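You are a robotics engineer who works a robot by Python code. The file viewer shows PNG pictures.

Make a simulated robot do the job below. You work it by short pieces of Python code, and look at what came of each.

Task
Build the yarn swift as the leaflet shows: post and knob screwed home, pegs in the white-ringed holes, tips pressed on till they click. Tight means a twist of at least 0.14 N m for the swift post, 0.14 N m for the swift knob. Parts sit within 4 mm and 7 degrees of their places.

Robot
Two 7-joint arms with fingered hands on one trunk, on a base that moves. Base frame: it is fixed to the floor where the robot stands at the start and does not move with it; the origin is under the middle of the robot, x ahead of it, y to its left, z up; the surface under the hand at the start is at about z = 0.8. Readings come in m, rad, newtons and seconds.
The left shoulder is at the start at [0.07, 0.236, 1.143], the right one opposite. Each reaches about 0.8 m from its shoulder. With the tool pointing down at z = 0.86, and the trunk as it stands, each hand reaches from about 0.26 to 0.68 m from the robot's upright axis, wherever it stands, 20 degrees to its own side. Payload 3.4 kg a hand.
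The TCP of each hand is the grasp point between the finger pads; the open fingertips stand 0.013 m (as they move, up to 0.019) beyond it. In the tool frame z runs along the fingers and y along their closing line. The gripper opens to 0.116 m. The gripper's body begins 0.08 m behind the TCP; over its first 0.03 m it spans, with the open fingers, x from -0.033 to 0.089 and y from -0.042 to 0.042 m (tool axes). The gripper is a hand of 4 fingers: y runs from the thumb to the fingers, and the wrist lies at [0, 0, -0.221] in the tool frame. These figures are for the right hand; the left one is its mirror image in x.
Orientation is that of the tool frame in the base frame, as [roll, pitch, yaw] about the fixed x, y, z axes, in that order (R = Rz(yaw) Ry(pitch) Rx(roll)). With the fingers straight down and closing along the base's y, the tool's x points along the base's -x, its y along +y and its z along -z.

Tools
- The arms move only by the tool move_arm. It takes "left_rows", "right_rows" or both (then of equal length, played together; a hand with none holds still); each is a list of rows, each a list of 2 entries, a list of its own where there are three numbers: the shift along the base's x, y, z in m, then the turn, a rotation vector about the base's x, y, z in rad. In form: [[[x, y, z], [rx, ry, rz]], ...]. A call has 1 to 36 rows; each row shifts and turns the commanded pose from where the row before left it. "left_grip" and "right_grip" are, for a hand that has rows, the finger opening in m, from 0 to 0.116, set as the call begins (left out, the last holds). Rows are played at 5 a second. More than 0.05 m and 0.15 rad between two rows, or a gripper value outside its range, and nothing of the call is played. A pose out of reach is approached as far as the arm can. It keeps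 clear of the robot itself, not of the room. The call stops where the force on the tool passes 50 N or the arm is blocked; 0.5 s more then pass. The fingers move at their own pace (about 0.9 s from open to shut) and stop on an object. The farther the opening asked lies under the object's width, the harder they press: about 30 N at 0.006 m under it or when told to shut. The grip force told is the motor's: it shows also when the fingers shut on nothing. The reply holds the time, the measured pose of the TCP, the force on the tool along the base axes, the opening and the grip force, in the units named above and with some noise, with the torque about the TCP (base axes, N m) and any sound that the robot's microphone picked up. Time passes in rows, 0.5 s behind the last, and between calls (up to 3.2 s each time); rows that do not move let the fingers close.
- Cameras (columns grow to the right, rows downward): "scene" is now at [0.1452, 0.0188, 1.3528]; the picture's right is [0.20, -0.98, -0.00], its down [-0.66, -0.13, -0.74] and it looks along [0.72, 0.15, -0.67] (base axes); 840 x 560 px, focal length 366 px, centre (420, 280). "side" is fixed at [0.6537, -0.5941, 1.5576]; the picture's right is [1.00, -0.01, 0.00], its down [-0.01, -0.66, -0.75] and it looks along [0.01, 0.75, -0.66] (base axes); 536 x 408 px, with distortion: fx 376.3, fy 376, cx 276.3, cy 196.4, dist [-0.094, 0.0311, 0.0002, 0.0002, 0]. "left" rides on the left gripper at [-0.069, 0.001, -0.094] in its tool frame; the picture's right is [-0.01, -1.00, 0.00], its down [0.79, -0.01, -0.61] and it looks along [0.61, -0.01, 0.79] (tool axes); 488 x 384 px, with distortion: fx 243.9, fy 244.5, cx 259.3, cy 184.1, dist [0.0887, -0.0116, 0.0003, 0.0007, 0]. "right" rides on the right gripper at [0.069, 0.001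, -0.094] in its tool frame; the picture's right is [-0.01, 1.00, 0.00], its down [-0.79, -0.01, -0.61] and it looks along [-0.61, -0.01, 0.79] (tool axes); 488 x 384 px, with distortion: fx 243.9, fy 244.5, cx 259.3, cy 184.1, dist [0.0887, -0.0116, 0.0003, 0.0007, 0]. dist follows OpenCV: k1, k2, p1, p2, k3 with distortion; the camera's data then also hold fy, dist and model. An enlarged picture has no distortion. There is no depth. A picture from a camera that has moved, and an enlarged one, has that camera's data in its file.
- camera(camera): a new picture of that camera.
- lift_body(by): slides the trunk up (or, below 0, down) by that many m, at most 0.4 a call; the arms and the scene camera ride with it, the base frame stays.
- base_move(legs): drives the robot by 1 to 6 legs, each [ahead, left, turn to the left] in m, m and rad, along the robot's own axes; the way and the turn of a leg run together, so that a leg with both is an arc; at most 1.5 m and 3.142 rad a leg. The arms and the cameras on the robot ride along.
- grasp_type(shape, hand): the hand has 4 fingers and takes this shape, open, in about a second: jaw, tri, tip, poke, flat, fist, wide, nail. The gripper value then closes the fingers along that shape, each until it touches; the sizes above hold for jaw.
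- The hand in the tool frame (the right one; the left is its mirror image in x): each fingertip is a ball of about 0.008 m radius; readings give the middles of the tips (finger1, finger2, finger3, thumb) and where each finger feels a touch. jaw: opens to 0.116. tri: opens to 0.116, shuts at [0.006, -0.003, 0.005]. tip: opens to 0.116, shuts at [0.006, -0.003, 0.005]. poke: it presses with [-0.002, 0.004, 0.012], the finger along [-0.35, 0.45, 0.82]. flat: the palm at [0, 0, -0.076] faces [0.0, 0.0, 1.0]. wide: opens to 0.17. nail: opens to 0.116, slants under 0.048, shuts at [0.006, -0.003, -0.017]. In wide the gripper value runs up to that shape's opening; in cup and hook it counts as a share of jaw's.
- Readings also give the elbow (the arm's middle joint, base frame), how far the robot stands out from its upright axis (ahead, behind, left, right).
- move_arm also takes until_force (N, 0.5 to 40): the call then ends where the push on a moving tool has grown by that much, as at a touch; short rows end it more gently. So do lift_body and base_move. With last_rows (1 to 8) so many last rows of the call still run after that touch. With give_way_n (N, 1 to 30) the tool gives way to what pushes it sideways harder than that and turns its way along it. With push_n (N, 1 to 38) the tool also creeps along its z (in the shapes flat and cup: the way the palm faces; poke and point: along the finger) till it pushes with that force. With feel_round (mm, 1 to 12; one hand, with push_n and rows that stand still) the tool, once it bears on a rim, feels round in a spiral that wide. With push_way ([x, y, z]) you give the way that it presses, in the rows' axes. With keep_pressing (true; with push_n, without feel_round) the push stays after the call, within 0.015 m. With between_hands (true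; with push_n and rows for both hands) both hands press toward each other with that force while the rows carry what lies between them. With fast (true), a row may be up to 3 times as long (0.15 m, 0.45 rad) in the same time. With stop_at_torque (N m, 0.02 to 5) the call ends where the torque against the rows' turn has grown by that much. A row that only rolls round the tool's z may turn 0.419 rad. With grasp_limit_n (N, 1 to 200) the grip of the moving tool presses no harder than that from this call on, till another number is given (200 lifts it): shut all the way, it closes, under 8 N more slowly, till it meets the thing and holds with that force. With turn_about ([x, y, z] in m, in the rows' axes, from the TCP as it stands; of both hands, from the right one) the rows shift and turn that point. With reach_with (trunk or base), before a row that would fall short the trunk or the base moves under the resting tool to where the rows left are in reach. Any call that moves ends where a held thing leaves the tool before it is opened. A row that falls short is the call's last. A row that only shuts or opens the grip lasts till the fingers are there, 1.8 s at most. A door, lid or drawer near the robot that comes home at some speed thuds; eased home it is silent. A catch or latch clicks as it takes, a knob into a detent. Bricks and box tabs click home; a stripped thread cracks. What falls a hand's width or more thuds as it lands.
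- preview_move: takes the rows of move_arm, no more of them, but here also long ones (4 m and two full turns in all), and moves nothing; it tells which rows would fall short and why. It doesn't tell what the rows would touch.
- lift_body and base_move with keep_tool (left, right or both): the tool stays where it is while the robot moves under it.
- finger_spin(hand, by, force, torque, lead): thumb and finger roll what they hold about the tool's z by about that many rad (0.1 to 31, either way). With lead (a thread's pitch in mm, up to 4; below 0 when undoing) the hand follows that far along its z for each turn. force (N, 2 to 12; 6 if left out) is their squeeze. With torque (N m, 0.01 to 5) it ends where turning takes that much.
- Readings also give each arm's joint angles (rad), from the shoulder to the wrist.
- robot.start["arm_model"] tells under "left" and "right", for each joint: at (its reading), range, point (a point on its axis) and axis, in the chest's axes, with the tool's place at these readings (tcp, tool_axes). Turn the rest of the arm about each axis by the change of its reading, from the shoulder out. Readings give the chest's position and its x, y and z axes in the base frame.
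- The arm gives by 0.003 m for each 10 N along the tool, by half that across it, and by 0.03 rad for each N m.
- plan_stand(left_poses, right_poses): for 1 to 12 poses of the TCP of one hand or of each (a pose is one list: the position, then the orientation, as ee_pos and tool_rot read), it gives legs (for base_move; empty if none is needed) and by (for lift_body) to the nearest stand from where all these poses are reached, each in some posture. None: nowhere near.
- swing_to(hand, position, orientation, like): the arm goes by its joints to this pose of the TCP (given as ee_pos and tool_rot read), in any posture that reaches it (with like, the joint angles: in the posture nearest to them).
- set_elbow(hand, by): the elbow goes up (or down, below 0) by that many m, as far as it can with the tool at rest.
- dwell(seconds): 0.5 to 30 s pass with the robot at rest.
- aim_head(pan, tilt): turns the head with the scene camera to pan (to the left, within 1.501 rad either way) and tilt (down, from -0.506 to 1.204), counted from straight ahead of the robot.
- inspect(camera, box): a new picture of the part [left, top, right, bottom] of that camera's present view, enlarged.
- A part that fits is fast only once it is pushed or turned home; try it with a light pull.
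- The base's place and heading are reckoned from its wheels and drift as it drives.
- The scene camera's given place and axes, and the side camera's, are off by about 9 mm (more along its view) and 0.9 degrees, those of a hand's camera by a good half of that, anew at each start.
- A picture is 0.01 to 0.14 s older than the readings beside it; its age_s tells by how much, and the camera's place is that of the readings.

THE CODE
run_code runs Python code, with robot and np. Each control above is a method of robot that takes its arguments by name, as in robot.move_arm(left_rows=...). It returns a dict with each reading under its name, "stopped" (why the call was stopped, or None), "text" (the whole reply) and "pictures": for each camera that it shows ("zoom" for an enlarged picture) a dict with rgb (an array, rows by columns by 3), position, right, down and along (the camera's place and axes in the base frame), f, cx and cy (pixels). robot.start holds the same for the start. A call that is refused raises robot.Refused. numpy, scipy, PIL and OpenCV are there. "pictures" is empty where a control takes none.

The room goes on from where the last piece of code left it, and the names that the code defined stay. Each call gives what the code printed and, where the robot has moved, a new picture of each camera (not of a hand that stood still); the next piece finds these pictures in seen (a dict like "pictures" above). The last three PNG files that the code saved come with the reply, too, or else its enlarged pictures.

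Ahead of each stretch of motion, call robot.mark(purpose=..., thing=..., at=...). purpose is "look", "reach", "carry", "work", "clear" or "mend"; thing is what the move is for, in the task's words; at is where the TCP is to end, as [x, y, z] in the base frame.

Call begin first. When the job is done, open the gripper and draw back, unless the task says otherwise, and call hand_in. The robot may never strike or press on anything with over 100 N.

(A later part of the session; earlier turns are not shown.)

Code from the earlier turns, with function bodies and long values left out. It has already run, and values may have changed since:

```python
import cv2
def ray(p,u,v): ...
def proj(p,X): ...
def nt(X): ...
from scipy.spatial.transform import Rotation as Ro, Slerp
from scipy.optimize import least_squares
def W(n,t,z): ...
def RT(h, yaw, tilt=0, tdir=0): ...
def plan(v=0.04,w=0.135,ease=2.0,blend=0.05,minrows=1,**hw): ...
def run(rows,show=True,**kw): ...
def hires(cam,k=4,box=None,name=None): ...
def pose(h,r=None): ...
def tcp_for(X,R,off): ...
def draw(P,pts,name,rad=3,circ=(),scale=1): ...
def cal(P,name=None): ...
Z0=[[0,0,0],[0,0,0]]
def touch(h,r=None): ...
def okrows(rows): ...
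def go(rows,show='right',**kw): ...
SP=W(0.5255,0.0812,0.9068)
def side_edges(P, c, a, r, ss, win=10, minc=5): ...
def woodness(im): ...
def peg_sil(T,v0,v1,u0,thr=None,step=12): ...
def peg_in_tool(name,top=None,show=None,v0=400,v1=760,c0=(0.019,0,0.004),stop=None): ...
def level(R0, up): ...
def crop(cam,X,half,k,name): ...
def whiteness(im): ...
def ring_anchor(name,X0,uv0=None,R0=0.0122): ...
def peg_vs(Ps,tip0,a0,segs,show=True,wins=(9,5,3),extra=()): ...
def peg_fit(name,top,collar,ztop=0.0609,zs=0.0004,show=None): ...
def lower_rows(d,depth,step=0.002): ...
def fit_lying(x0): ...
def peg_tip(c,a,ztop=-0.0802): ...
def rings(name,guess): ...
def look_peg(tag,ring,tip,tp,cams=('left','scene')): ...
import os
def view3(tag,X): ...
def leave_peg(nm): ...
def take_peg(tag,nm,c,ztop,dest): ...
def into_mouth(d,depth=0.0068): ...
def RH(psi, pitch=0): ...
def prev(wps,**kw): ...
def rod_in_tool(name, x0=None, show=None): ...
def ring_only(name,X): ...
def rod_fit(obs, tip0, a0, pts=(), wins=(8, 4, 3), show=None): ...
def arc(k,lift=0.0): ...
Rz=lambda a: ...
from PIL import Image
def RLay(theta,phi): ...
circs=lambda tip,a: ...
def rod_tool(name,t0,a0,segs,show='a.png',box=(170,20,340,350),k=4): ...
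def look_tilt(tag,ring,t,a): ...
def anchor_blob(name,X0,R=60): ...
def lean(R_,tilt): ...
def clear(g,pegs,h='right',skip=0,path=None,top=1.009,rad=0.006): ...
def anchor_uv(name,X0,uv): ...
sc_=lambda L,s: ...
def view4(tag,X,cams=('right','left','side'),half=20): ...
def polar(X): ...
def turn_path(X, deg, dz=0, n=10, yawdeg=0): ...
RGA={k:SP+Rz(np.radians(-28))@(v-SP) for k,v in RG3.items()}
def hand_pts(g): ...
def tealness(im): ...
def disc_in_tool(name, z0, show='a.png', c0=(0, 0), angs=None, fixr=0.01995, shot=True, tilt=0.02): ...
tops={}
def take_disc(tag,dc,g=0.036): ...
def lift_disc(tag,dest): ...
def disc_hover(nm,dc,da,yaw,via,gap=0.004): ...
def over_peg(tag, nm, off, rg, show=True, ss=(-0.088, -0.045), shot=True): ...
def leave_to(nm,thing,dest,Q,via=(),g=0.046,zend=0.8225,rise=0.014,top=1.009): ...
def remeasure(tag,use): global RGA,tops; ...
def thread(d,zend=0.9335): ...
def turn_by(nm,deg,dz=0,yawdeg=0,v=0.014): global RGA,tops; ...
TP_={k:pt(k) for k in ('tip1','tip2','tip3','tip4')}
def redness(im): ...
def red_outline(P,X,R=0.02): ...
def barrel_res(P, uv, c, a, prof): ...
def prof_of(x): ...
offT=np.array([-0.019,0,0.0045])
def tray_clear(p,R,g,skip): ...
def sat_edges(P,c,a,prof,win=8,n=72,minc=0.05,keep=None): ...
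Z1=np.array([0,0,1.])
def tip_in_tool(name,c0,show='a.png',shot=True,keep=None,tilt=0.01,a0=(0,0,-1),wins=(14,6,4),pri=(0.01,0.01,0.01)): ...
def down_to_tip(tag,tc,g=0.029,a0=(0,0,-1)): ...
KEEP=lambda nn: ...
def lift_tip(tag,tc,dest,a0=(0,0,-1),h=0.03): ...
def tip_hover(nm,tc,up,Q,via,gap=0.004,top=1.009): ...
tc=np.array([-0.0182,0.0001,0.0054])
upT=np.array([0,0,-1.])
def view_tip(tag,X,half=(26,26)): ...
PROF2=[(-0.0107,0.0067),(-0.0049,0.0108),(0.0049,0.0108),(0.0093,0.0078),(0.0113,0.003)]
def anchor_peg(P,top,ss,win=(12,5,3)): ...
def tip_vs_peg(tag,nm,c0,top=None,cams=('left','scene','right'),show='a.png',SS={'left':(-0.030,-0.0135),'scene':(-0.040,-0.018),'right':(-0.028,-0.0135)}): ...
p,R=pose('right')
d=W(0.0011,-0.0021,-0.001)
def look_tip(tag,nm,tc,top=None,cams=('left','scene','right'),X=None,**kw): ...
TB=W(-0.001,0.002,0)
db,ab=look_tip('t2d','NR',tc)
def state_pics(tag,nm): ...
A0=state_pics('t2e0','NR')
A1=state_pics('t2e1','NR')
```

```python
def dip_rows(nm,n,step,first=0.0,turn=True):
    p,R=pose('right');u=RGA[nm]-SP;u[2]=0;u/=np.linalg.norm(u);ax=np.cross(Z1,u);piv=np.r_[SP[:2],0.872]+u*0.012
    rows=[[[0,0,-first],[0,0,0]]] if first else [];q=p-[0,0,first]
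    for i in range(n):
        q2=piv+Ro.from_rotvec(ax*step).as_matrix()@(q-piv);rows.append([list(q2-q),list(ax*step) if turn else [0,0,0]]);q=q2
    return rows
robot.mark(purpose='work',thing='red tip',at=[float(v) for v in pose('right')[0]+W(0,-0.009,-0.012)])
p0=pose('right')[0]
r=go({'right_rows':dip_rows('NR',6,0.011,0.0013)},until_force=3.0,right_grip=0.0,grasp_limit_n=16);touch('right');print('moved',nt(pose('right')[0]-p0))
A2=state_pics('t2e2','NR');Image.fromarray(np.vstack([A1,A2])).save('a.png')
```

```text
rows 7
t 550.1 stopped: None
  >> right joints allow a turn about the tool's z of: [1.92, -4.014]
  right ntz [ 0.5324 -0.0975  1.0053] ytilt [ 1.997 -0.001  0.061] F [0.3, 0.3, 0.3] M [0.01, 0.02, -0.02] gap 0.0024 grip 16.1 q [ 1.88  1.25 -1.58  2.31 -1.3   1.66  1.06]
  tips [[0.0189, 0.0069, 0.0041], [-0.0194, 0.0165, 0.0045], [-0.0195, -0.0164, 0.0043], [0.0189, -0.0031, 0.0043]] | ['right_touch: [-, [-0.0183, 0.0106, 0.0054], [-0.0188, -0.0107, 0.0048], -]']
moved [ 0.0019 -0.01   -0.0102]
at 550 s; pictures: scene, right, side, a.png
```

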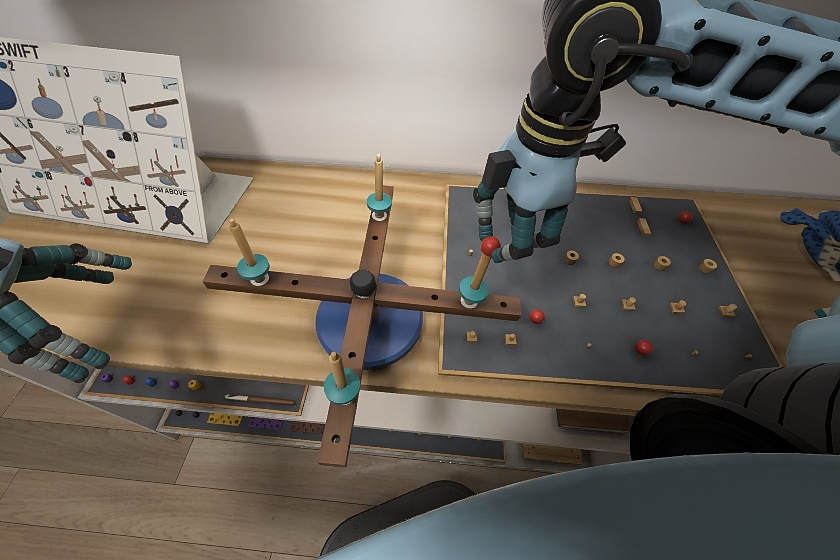

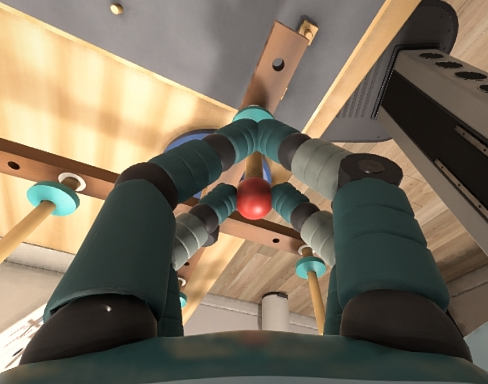

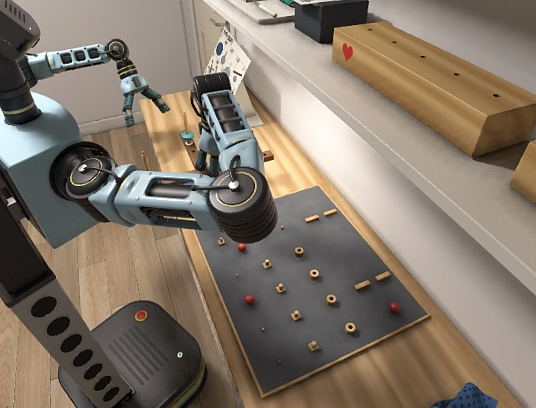

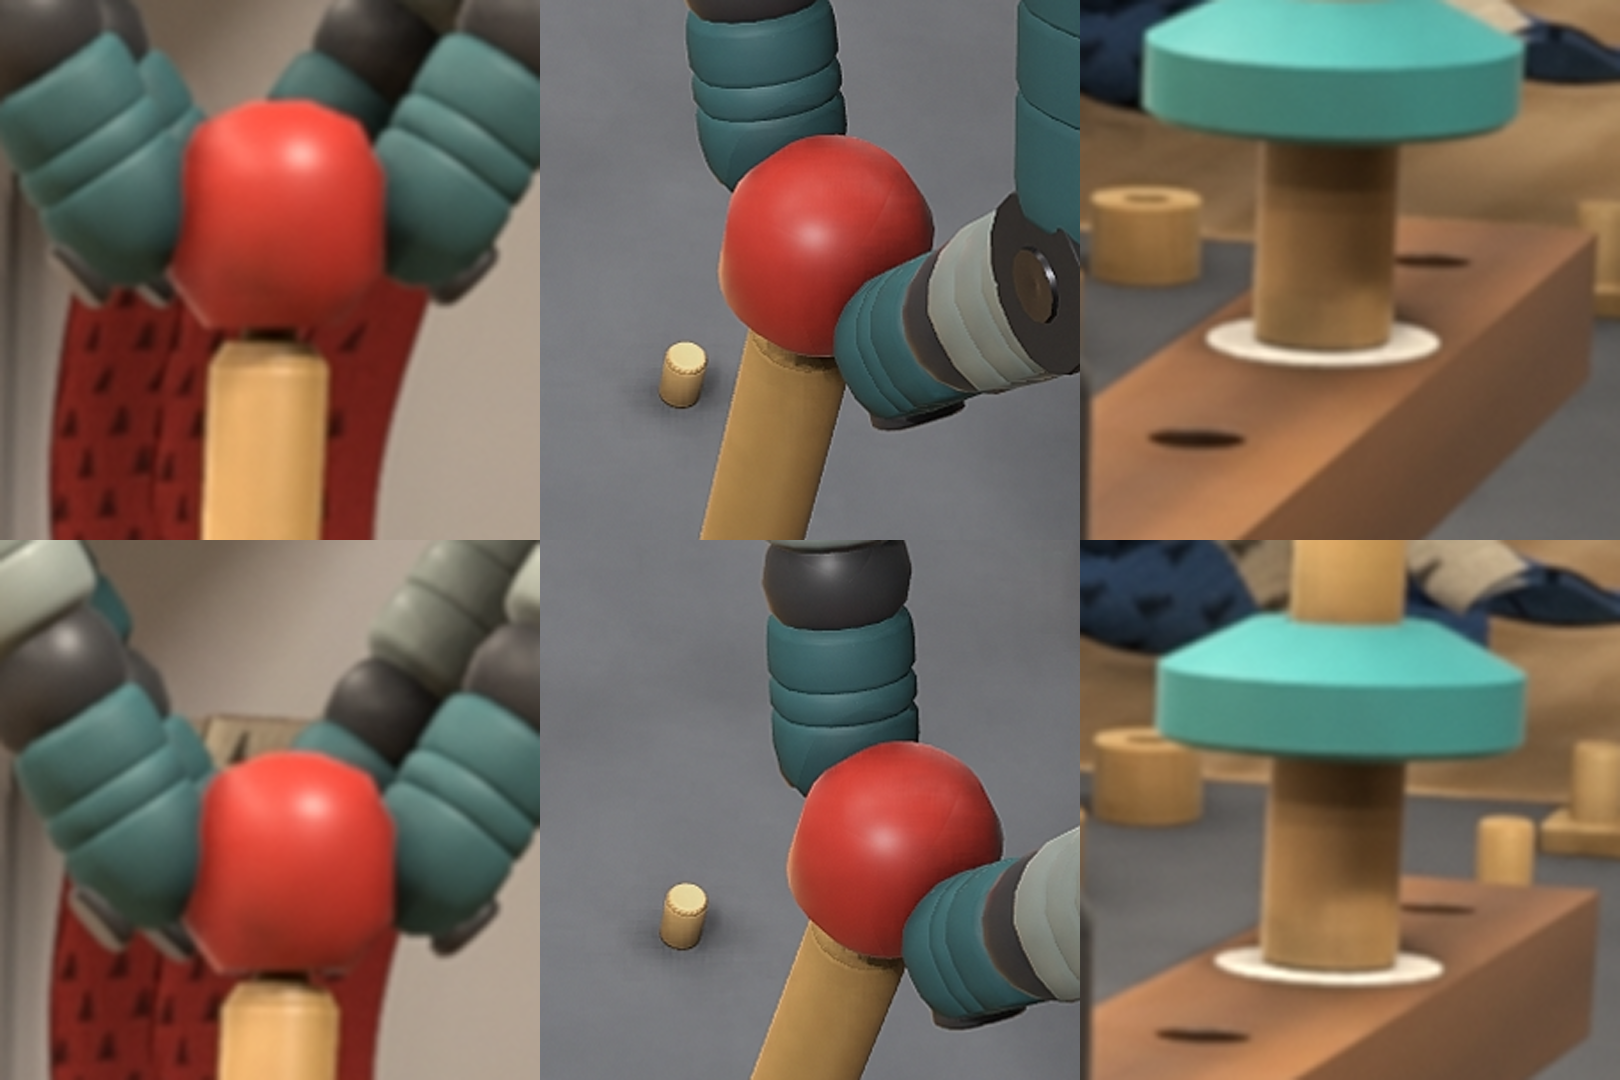

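```python
def base_pics(tag):
    C=np.r_[SP[:2],0.85];P=crop('left',C,(70,60),3,'lb'+tag);Q=P['rgb'][::-1,::-1]
    S=crop('scene',C+W(-0.01,0,-0.01),(65,55),4,'sb'+tag)['rgb']
    return np.hstack([cv2.resize(q,None,fx=480/q.shape[0],fy=480/q.shape[0],interpolation=cv2.INTER_CUBIC)[:479] for q in (Q,S)])
def stack(L,fn):
    w=max(i.shape[1] for i in L);Image.fromarray(np.vstack([np.pad(i,((0,0),(0,w-i.shape[1]),(0,0))) for i in L])).save(fn)
B0_=base_pics('0')
p0,R=pose('right')
r=go({'right_rows':[[list(R[:,2]*0.0008+W(0,-0.0003,0)),[0,0,0]]]*6+[Z0]*2},until_force=6.0);touch('right');print('moved',nt(pose('right')[0]-p0))
A3=state_pics('t2e3','NR');stack([A2,A3],'a.png');B1_=base_pics('1');stack([B0_,B1_],'b.png')
```

```text
rows 8
t 551.9 stopped: None
  >> right joints allow a turn about the tool's z of: [1.92, -4.014] | heard: snap
  right ntz [ 0.5333 -0.0984  0.9998] ytilt [1.998 0.002 0.063] F [-0.7, -0.7, 3.4] M [0.05, 0.07, -0.02] gap 0.0024 grip 16.1 q [ 1.87  1.26 -1.58  2.31 -1.32  1.64  1.06]
  tips [[0.0189, 0.0069, 0.0041], [-0.0194, 0.0165, 0.0045], [-0.0195, -0.0164, 0.0043], [0.0189, -0.0031, 0.0043]] | ['right_mean force: [0.39, 0.03, 2.63]', 'right_touch: [-, [-0.0185, 0.0115, 0.005], [-0.019, -0.011, 0.0042], -]']
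moved [-0.0005 -0.0009 -0.0054]
at 552 s; pictures: scene, right, side, a.png, b.png
```

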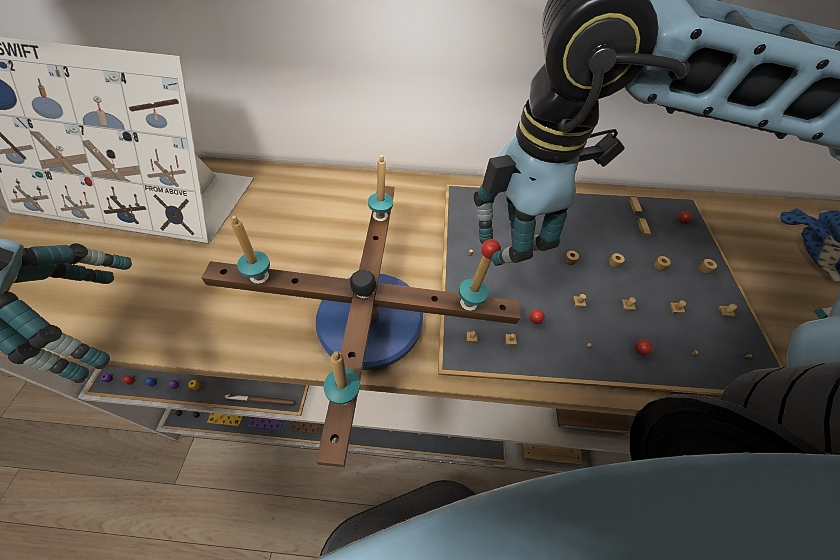

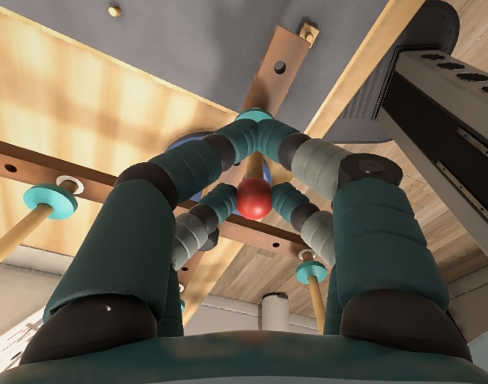

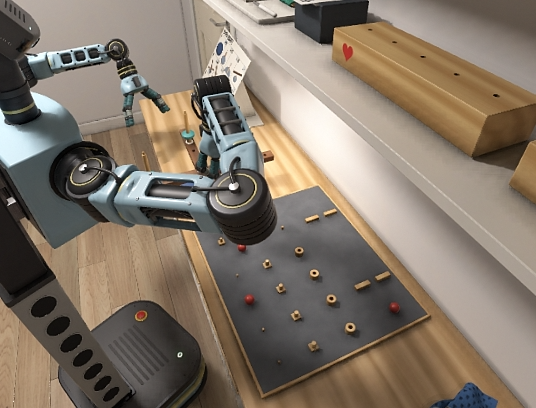

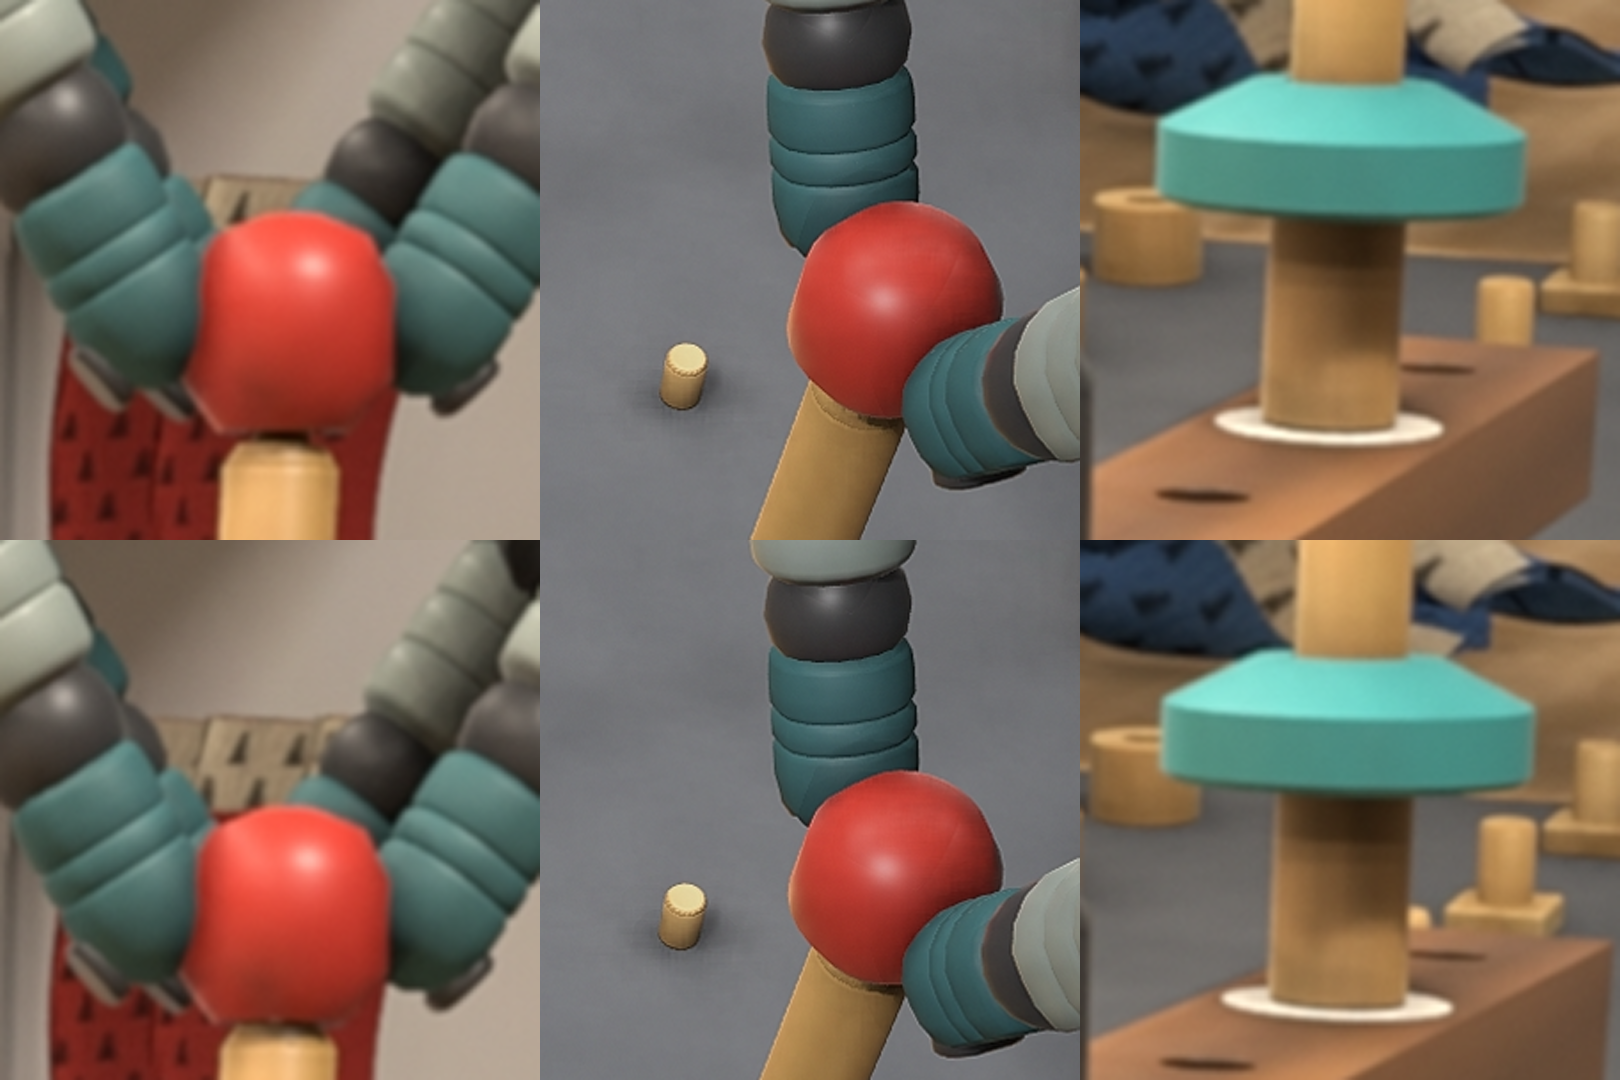

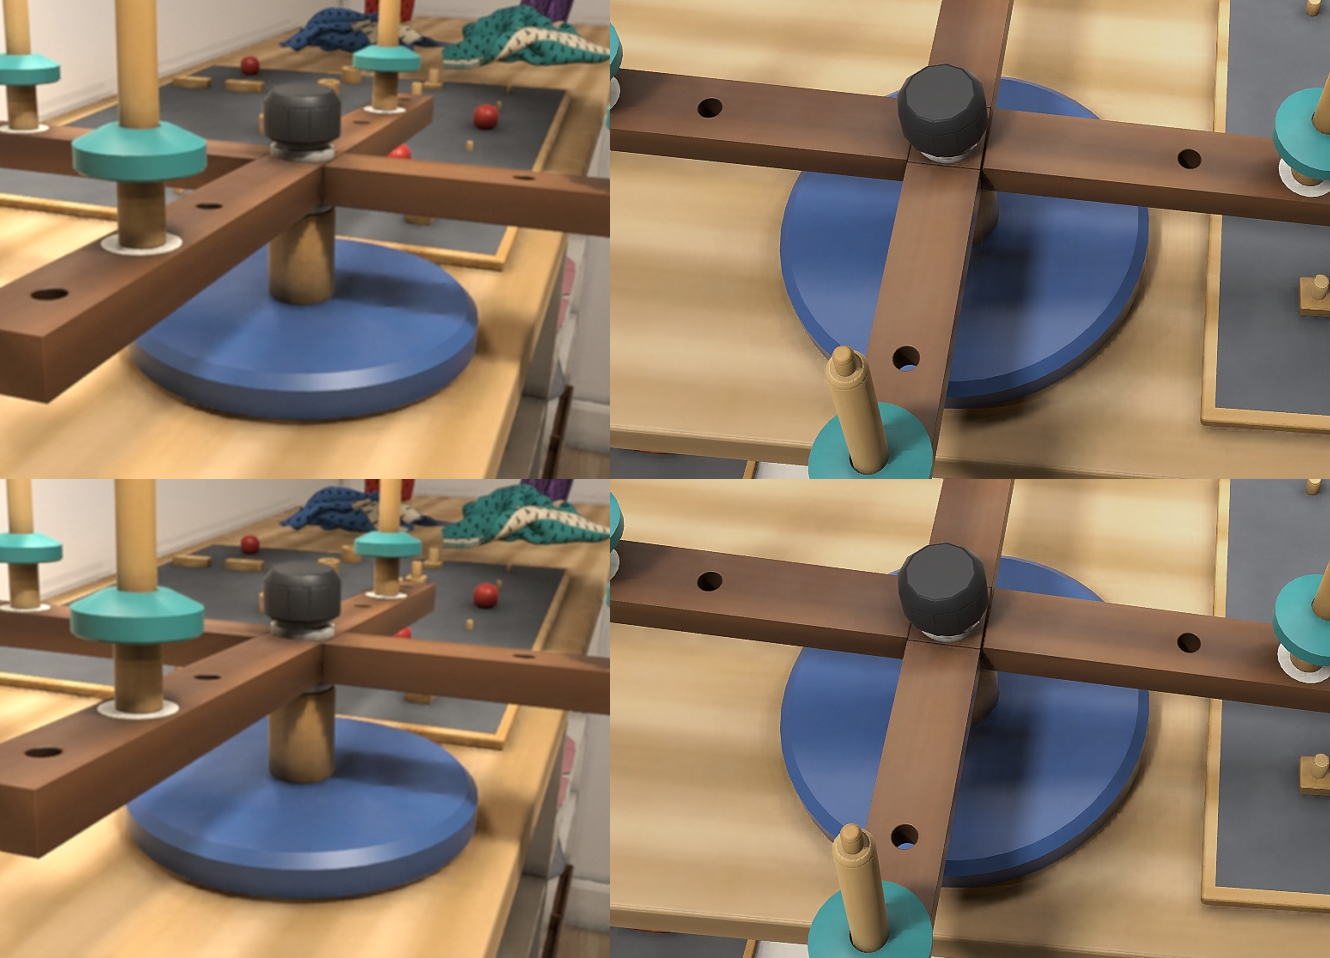

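```python
pU=p0+W(-0.0003,0.0096,0.0108)
p,R=pose('right');Q=RT('right',2.0);pN=W(0.5335,-0.0877,1.0149)
r=go(plan(v=0.005,w=0.03,right=[(pN+W(0,-0.008,-0.008),Ro.from_rotvec(Ro.from_matrix(R@Q.T).as_rotvec()*0.8).as_matrix()@Q,0.003),(pN,Q,0.002),(pN+[0,0,0.003],Q)])|{},until_force=5.0);touch('right')
A4=state_pics('t2e4','NR');stack([A1,A4],'a.png')
```

```text
rows 7
t 553.7 stopped: None
  >> right joints allow a turn about the tool's z of: [1.92, -4.014]
  right ntz [ 0.5338 -0.0866  1.0163] ytilt [2.003 0.002 0.009] F [-0.1, -0.1, -0.7] M [-0.04, -0.05, -0.02] gap 0.0027 grip 16.8 q [ 1.95  1.15 -1.61  2.25 -1.26  1.7   1.1 ]
  tips [[0.0189, 0.0069, 0.0041], [-0.0194, 0.0165, 0.0045], [-0.0195, -0.0164, 0.0043], [0.0189, -0.0031, 0.0043]] | ['right_touch: [-, [-0.0178, 0.0106, 0.0047], [-0.0191, -0.0103, 0.0051], -]']
at 554 s; pictures: scene, right, side, a.png
```

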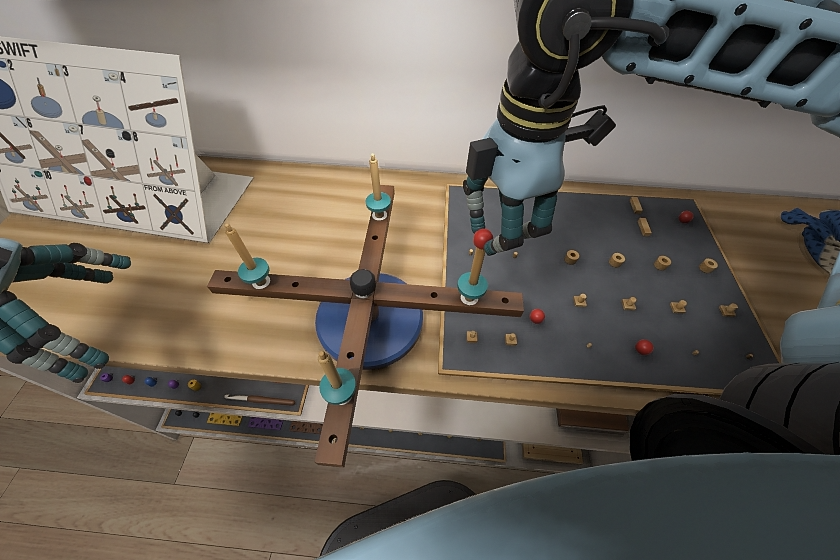

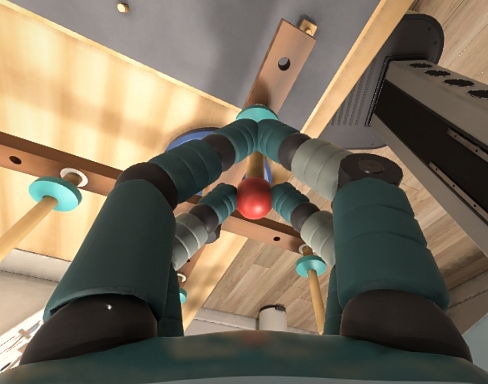

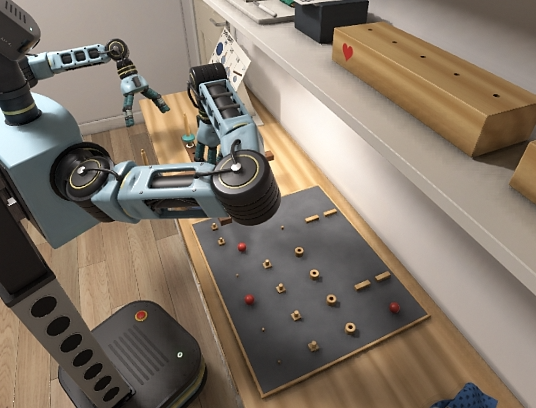

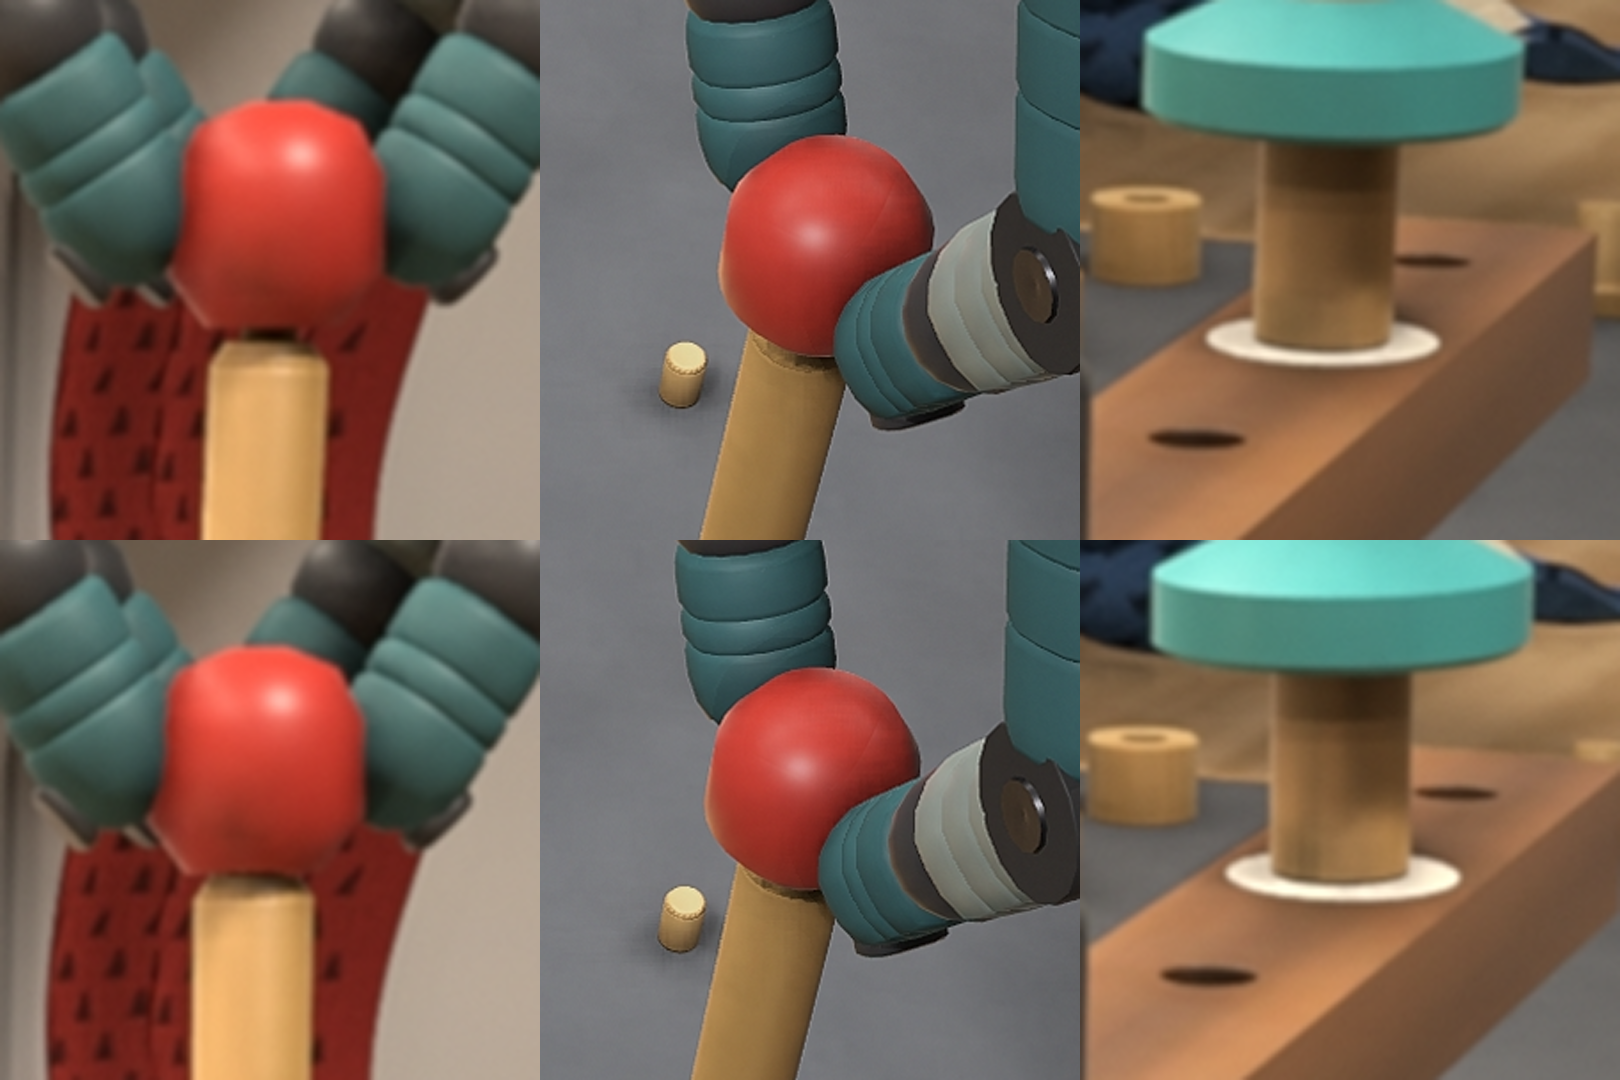

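```python
r=go({'right_rows':[[list(W(-0.0007,-0.0003,0.0016)),[0,0,0]]]*2+[Z0]},until_force=2.0);touch('right')
A5=state_pics('t2e5','NR');stack([A4,A5],'a.png')
```

```text
rows 3
t 554.5 stopped: None
  >> right joints allow a turn about the tool's z of: [1.92, -4.014]
  right ntz [ 0.5333 -0.0888  1.0196] ytilt [2.001 0.002 0.009] F [-0.3, -0.2, 0.2] M [0.02, -0.01, 0.02] gap 0.0027 grip 16.6 q [ 1.95  1.15 -1.61  2.25 -1.26  1.7   1.1 ]
  tips [[0.0189, 0.0069, 0.0041], [-0.0194, 0.0165, 0.0045], [-0.0195, -0.0164, 0.0043], [0.0189, -0.0031, 0.0043]] | ['right_touch: [-, [-0.0176, 0.011, 0.0052], [-0.0195, -0.0109, 0.005], -]']
at 555 s; pictures: scene, right, side, a.png
```

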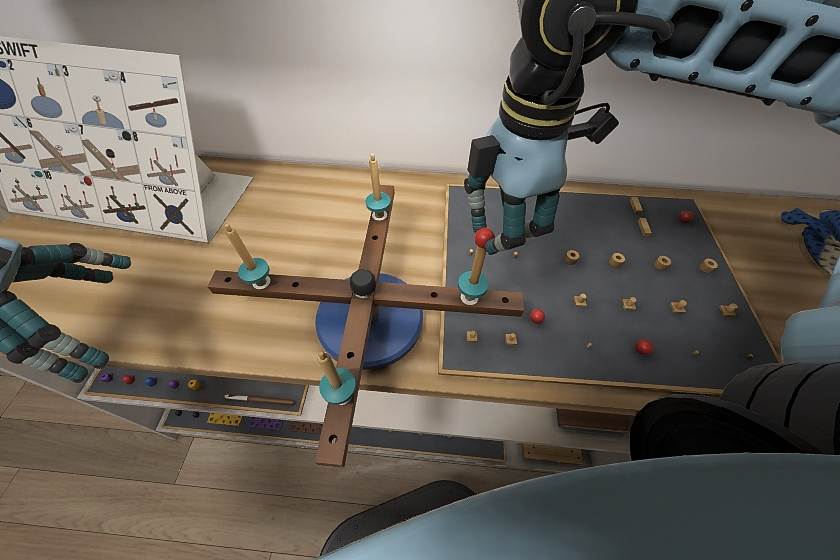

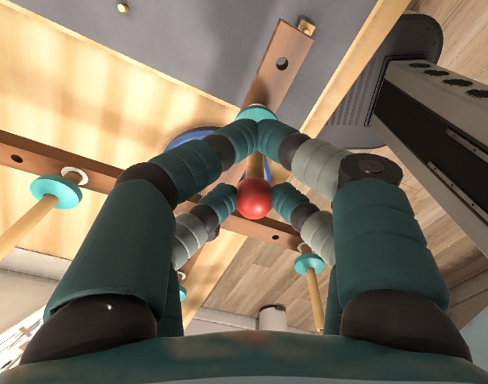

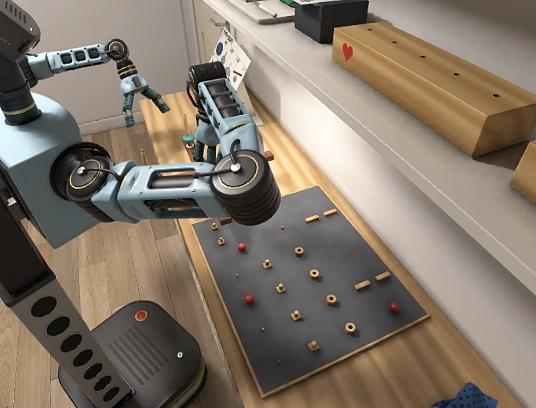

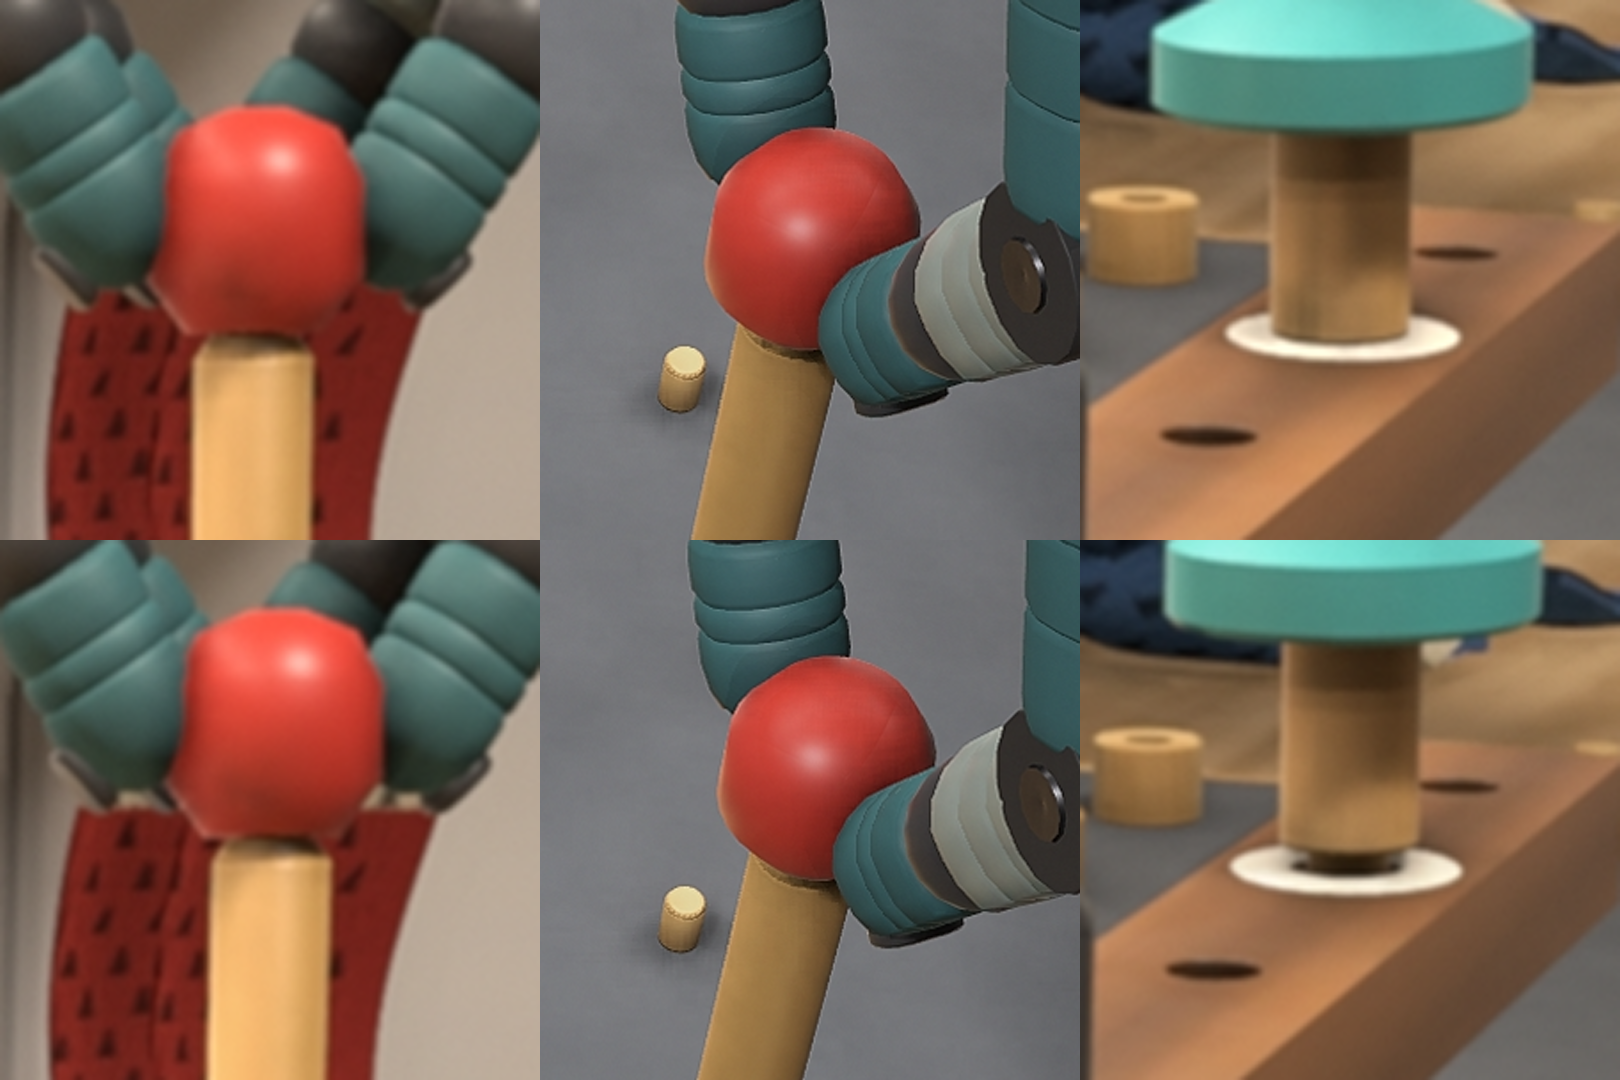

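```python
def leave_tip(dest,Q,via=(),down=0.0045,zend=0.824,g=0.036,thing='red tip',final=False):
    r=run({'right_rows':[[[0,0,-down/2],[0,0,0]]]*2},False,until_force=3.0)
    p,R=pose('right');u=R[:,0].copy();u[2]=0;u/=np.linalg.norm(u)
    wps=[(p+u*0.035+[0,0,0.006],R,0.015)]+list(via)+([(dest+[0,0,0.045],Q,0.03),(dest,Q)] if not final else [])
    rows=plan(v=0.036,right=wps);o=clear(g,tops,skip=2,top=1.023,rad=0.011)
    assert min(v[0] for v in o.values())>0.004 and okrows(rows)
    robot.mark(purpose='clear',thing='red tip',at=[float(v) for v in wps[0][0]])
    r=run({'right_rows':[Z0,Z0]},'right',right_grip=g)
    if not final: robot.mark(purpose='reach',thing=thing,at=[float(dest[0]),float(dest[1]),zend])
    return go(plan(v=0.036,right=wps))
RP1=RT('right',1.95);X=TP_['tip1'].copy();X[2]=0.8205+0.015;g=tcp_for(X,RP1,offT);print(nt(g))
r=leave_tip(g,RP1,via=[(W(0.552,-0.19,0.99),RP1,0.04)])
tc,ta_=tip_in_tool('rt1',[-0.019,0,0.0205],show='b.png')
A6=state_pics('t2e6','NR');stack([A6],'a.png')
```

```text
[ 0.548  -0.2036  0.84  ]
 clear {'FR': (0.165, 2), 'NR': (0.023, 2), 'NL': (0.214, 2), 'FL': (0.295, 2), 'shelf': (0.053, 3)}
t 556.5 stopped: None
  >> right joints allow a turn about the tool's z of: [1.92, -4.014]
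  right ntz [ 0.5328 -0.0896  1.0151] ytilt [2.003 0.002 0.009] F [-0.3, -0.4, 0.7] M [0.02, 0.03, 0.0] gap 0.0367 grip 0.0 q [ 1.94  1.16 -1.61  2.26 -1.26  1.7   1.1 ]
rows 10
t 559.0 stopped: None
  >> right joints allow a turn about the tool's z of: [2.094, -3.665]
  right ntz [ 0.5461 -0.2062  0.8403] ytilt [ 1.957  0.001 -0.004] F [-0.9, -0.1, -0.7] M [0.03, 0.0, -0.03] gap 0.0362 grip 0.1 q [ 1.55  1.61 -1.84  2.35 -1.79  1.36  0.79]
 tip centre [-0.0188 -0.0024  0.0216] up [-0.0006  0.0043 -1.    ] n 67 res [0.03 0.13]
at 559 s; pictures: scene, right, side, b.png, a.png
```

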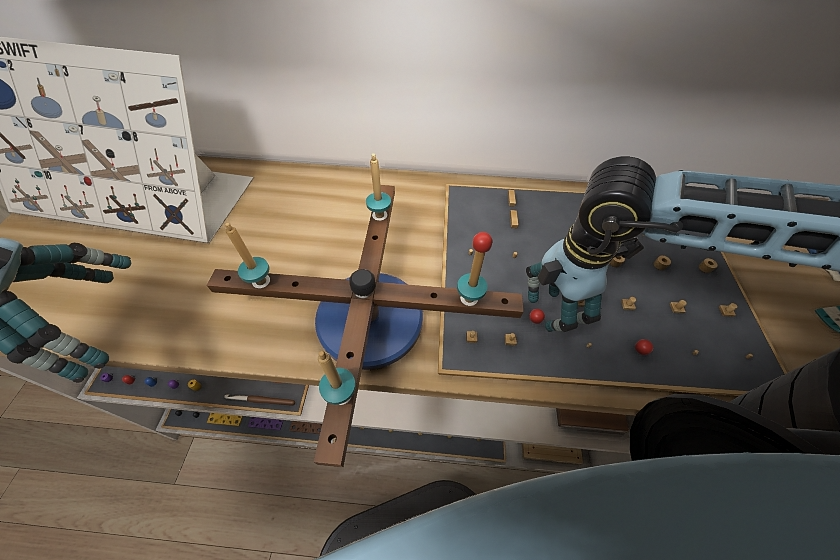

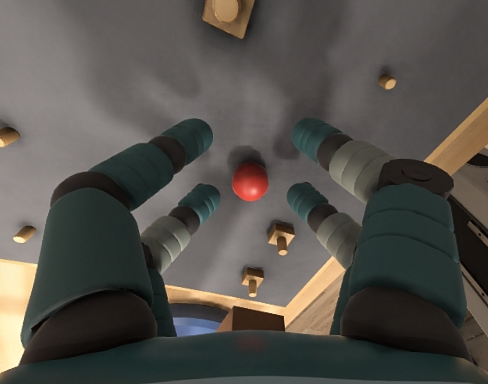

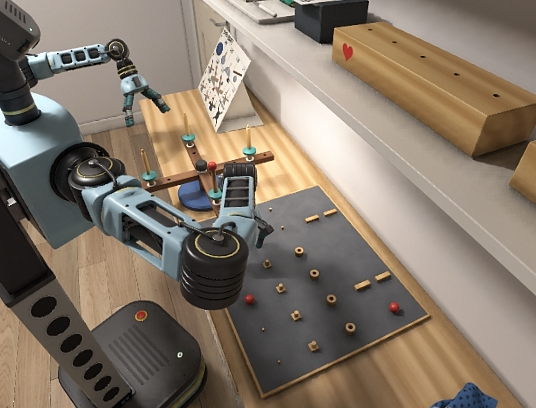

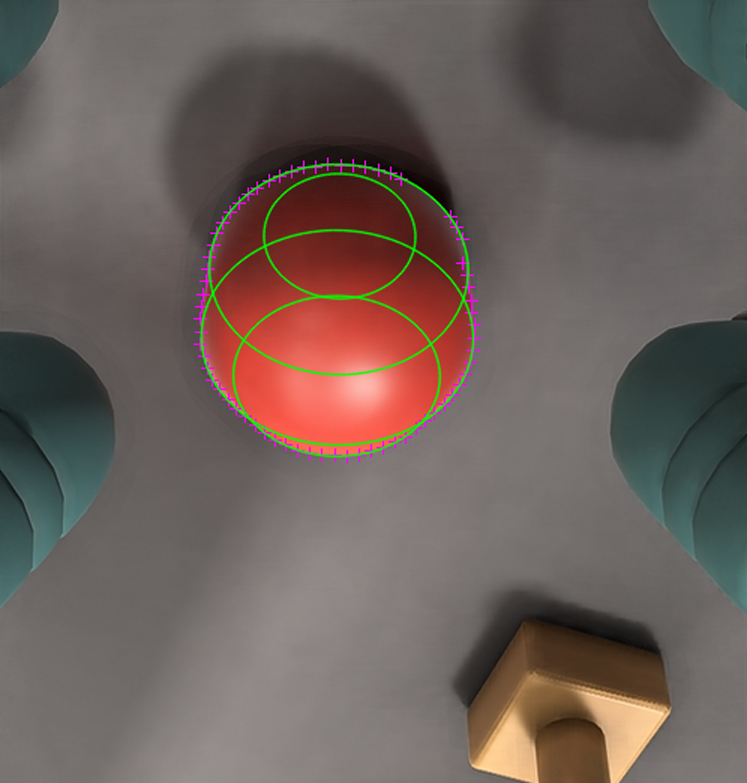

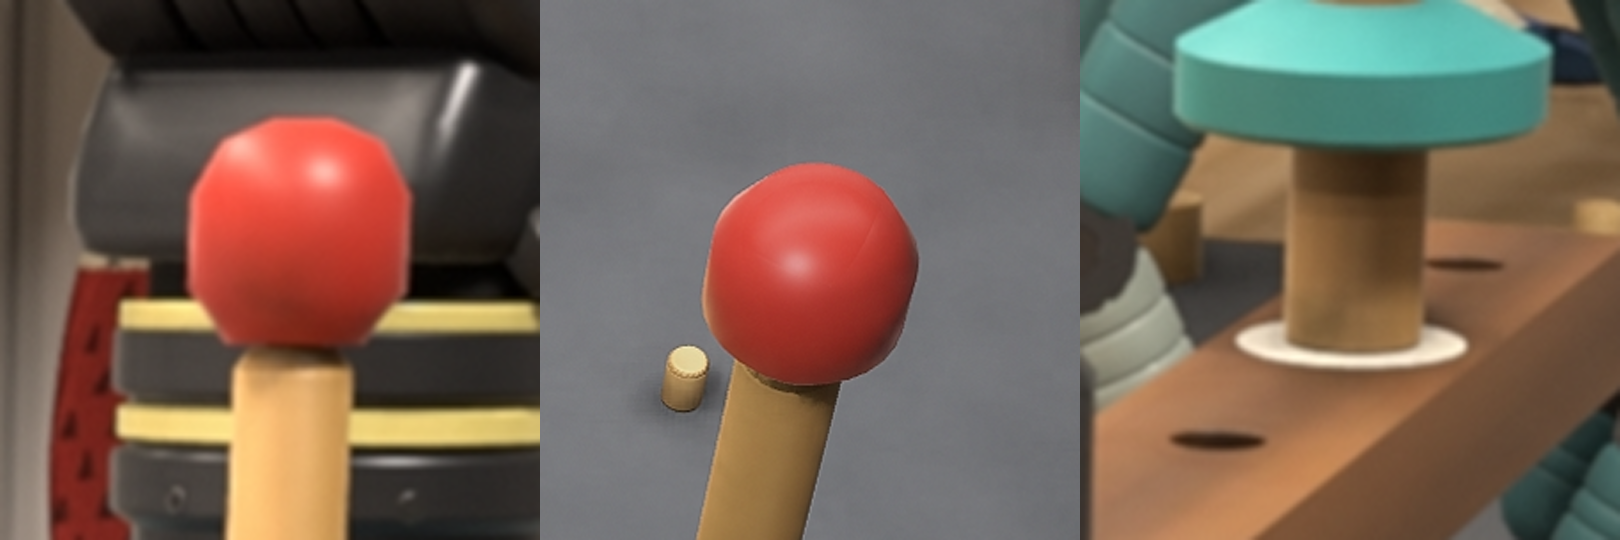

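```python
def find_top(tag,nm,cams=('scene','left'),ss=(-0.040,-0.018)):
    A_=[];b_=[]
    for cm in cams:
        crop(cm,tops[nm]-[0,0,0.015],(36,36),6,cm[0]+'ft'+tag);P0=cal(cm[0]+'ft'+tag);P,uv,w=anchor_peg(P0,tops[nm],ss,win=(30,12,5,3))
        A_.append(w[:2]);b_.append((np.array(P0['position'])-P['position'])@w)
    d=np.r_[np.linalg.lstsq(np.array(A_),np.array(b_),rcond=None)[0],0];print('  top',nm,nt(tops[nm]+d),'moved',nt(d))
    tops[nm]=tops[nm]+d;RGA[nm]=np.r_[tops[nm][:2],0.8897]
    draw(cal('sft'+tag),[tops[nm]],'c.png',circ=[(tops[nm]-Z1*0.012,0.006)])
find_top('1','FL')
tc,ta_=down_to_tip('1',tc+[0,0,0.0005])
assert abs(tc[0]+0.019)<0.002 and abs(tc[1])<0.002 and 0.003<tc[2]<0.008
tc,ta_=lift_tip('1',tc,tops['FL'])
```

```text
top FL [0.5294 0.2309 1.0075] moved [ 0.0007 -0.0002  0.    ]
rows 6
t 560.4 stopped: None
  >> right joints allow a turn about the tool's z of: [2.094, -3.665]
  right ntz [ 0.5472 -0.2043  0.8236] ytilt [ 1.957  0.003 -0.003] F [-0.4, 0.1, -0.1] M [0.03, -0.02, 0.05] gap 0.0277 grip 0.1 q [ 1.51  1.58 -1.87  2.33 -1.82  1.31  0.8 ]
 tip centre [-0.0182 -0.0005  0.006 ] up [-0.0018  0.0068 -1.    ] n 63 res [0.03 0.09]
t 562.1 stopped: None
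  >> right joints allow a turn about the tool's z of: [2.094, -3.665]
  right ntz [ 0.549  -0.205   0.8234] ytilt [ 1.957  0.003 -0.003] F [0.3, 0.6, -0.3] M [-0.01, -0.02, -0.02] gap 0.0039 grip 8.1 q [ 1.51  1.58 -1.87  2.32 -1.83  1.31  0.8 ]
  tips [[0.0199, 0.0075, 0.0036], [-0.0185, 0.0166, 0.003], [-0.0191, -0.0171, 0.0041], [0.0185, -0.0038, 0.0036]] | ['right_mean force: [0.05, -0.21, 0.63]', 'right_touch: [-, [-0.0178, 0.0107, 0.0046], [-0.0184, -0.0116, 0.0045], -]']
rows 5
t 563.5 stopped: None
  >> right joints allow a turn about the tool's z of: [2.094, -3.665]
  right ntz [ 0.5489 -0.205   0.8512] ytilt [ 1.957  0.003 -0.003] F [-0.3, -0.8, -0.6] M [0.0, -0.02, 0.02] gap 0.0039 grip 8.3 q [ 1.55  1.61 -1.8   2.35 -1.75  1.4   0.79]
  tips [[0.0199, 0.0075, 0.0036], [-0.0185, 0.0166, 0.003], [-0.0191, -0.0171, 0.0041], [0.0185, -0.0038, 0.0036]] | ['right_touch: [-, [-0.0175, 0.0104, 0.004], [-0.0197, -0.011, 0.004], -]']
 tip centre [-0.0185 -0.0001  0.0037] up [-0.0013  0.005  -1.    ] n 42 res [0.03 0.06]
at 564 s; pictures: scene, right, side, c.png, a.png
```

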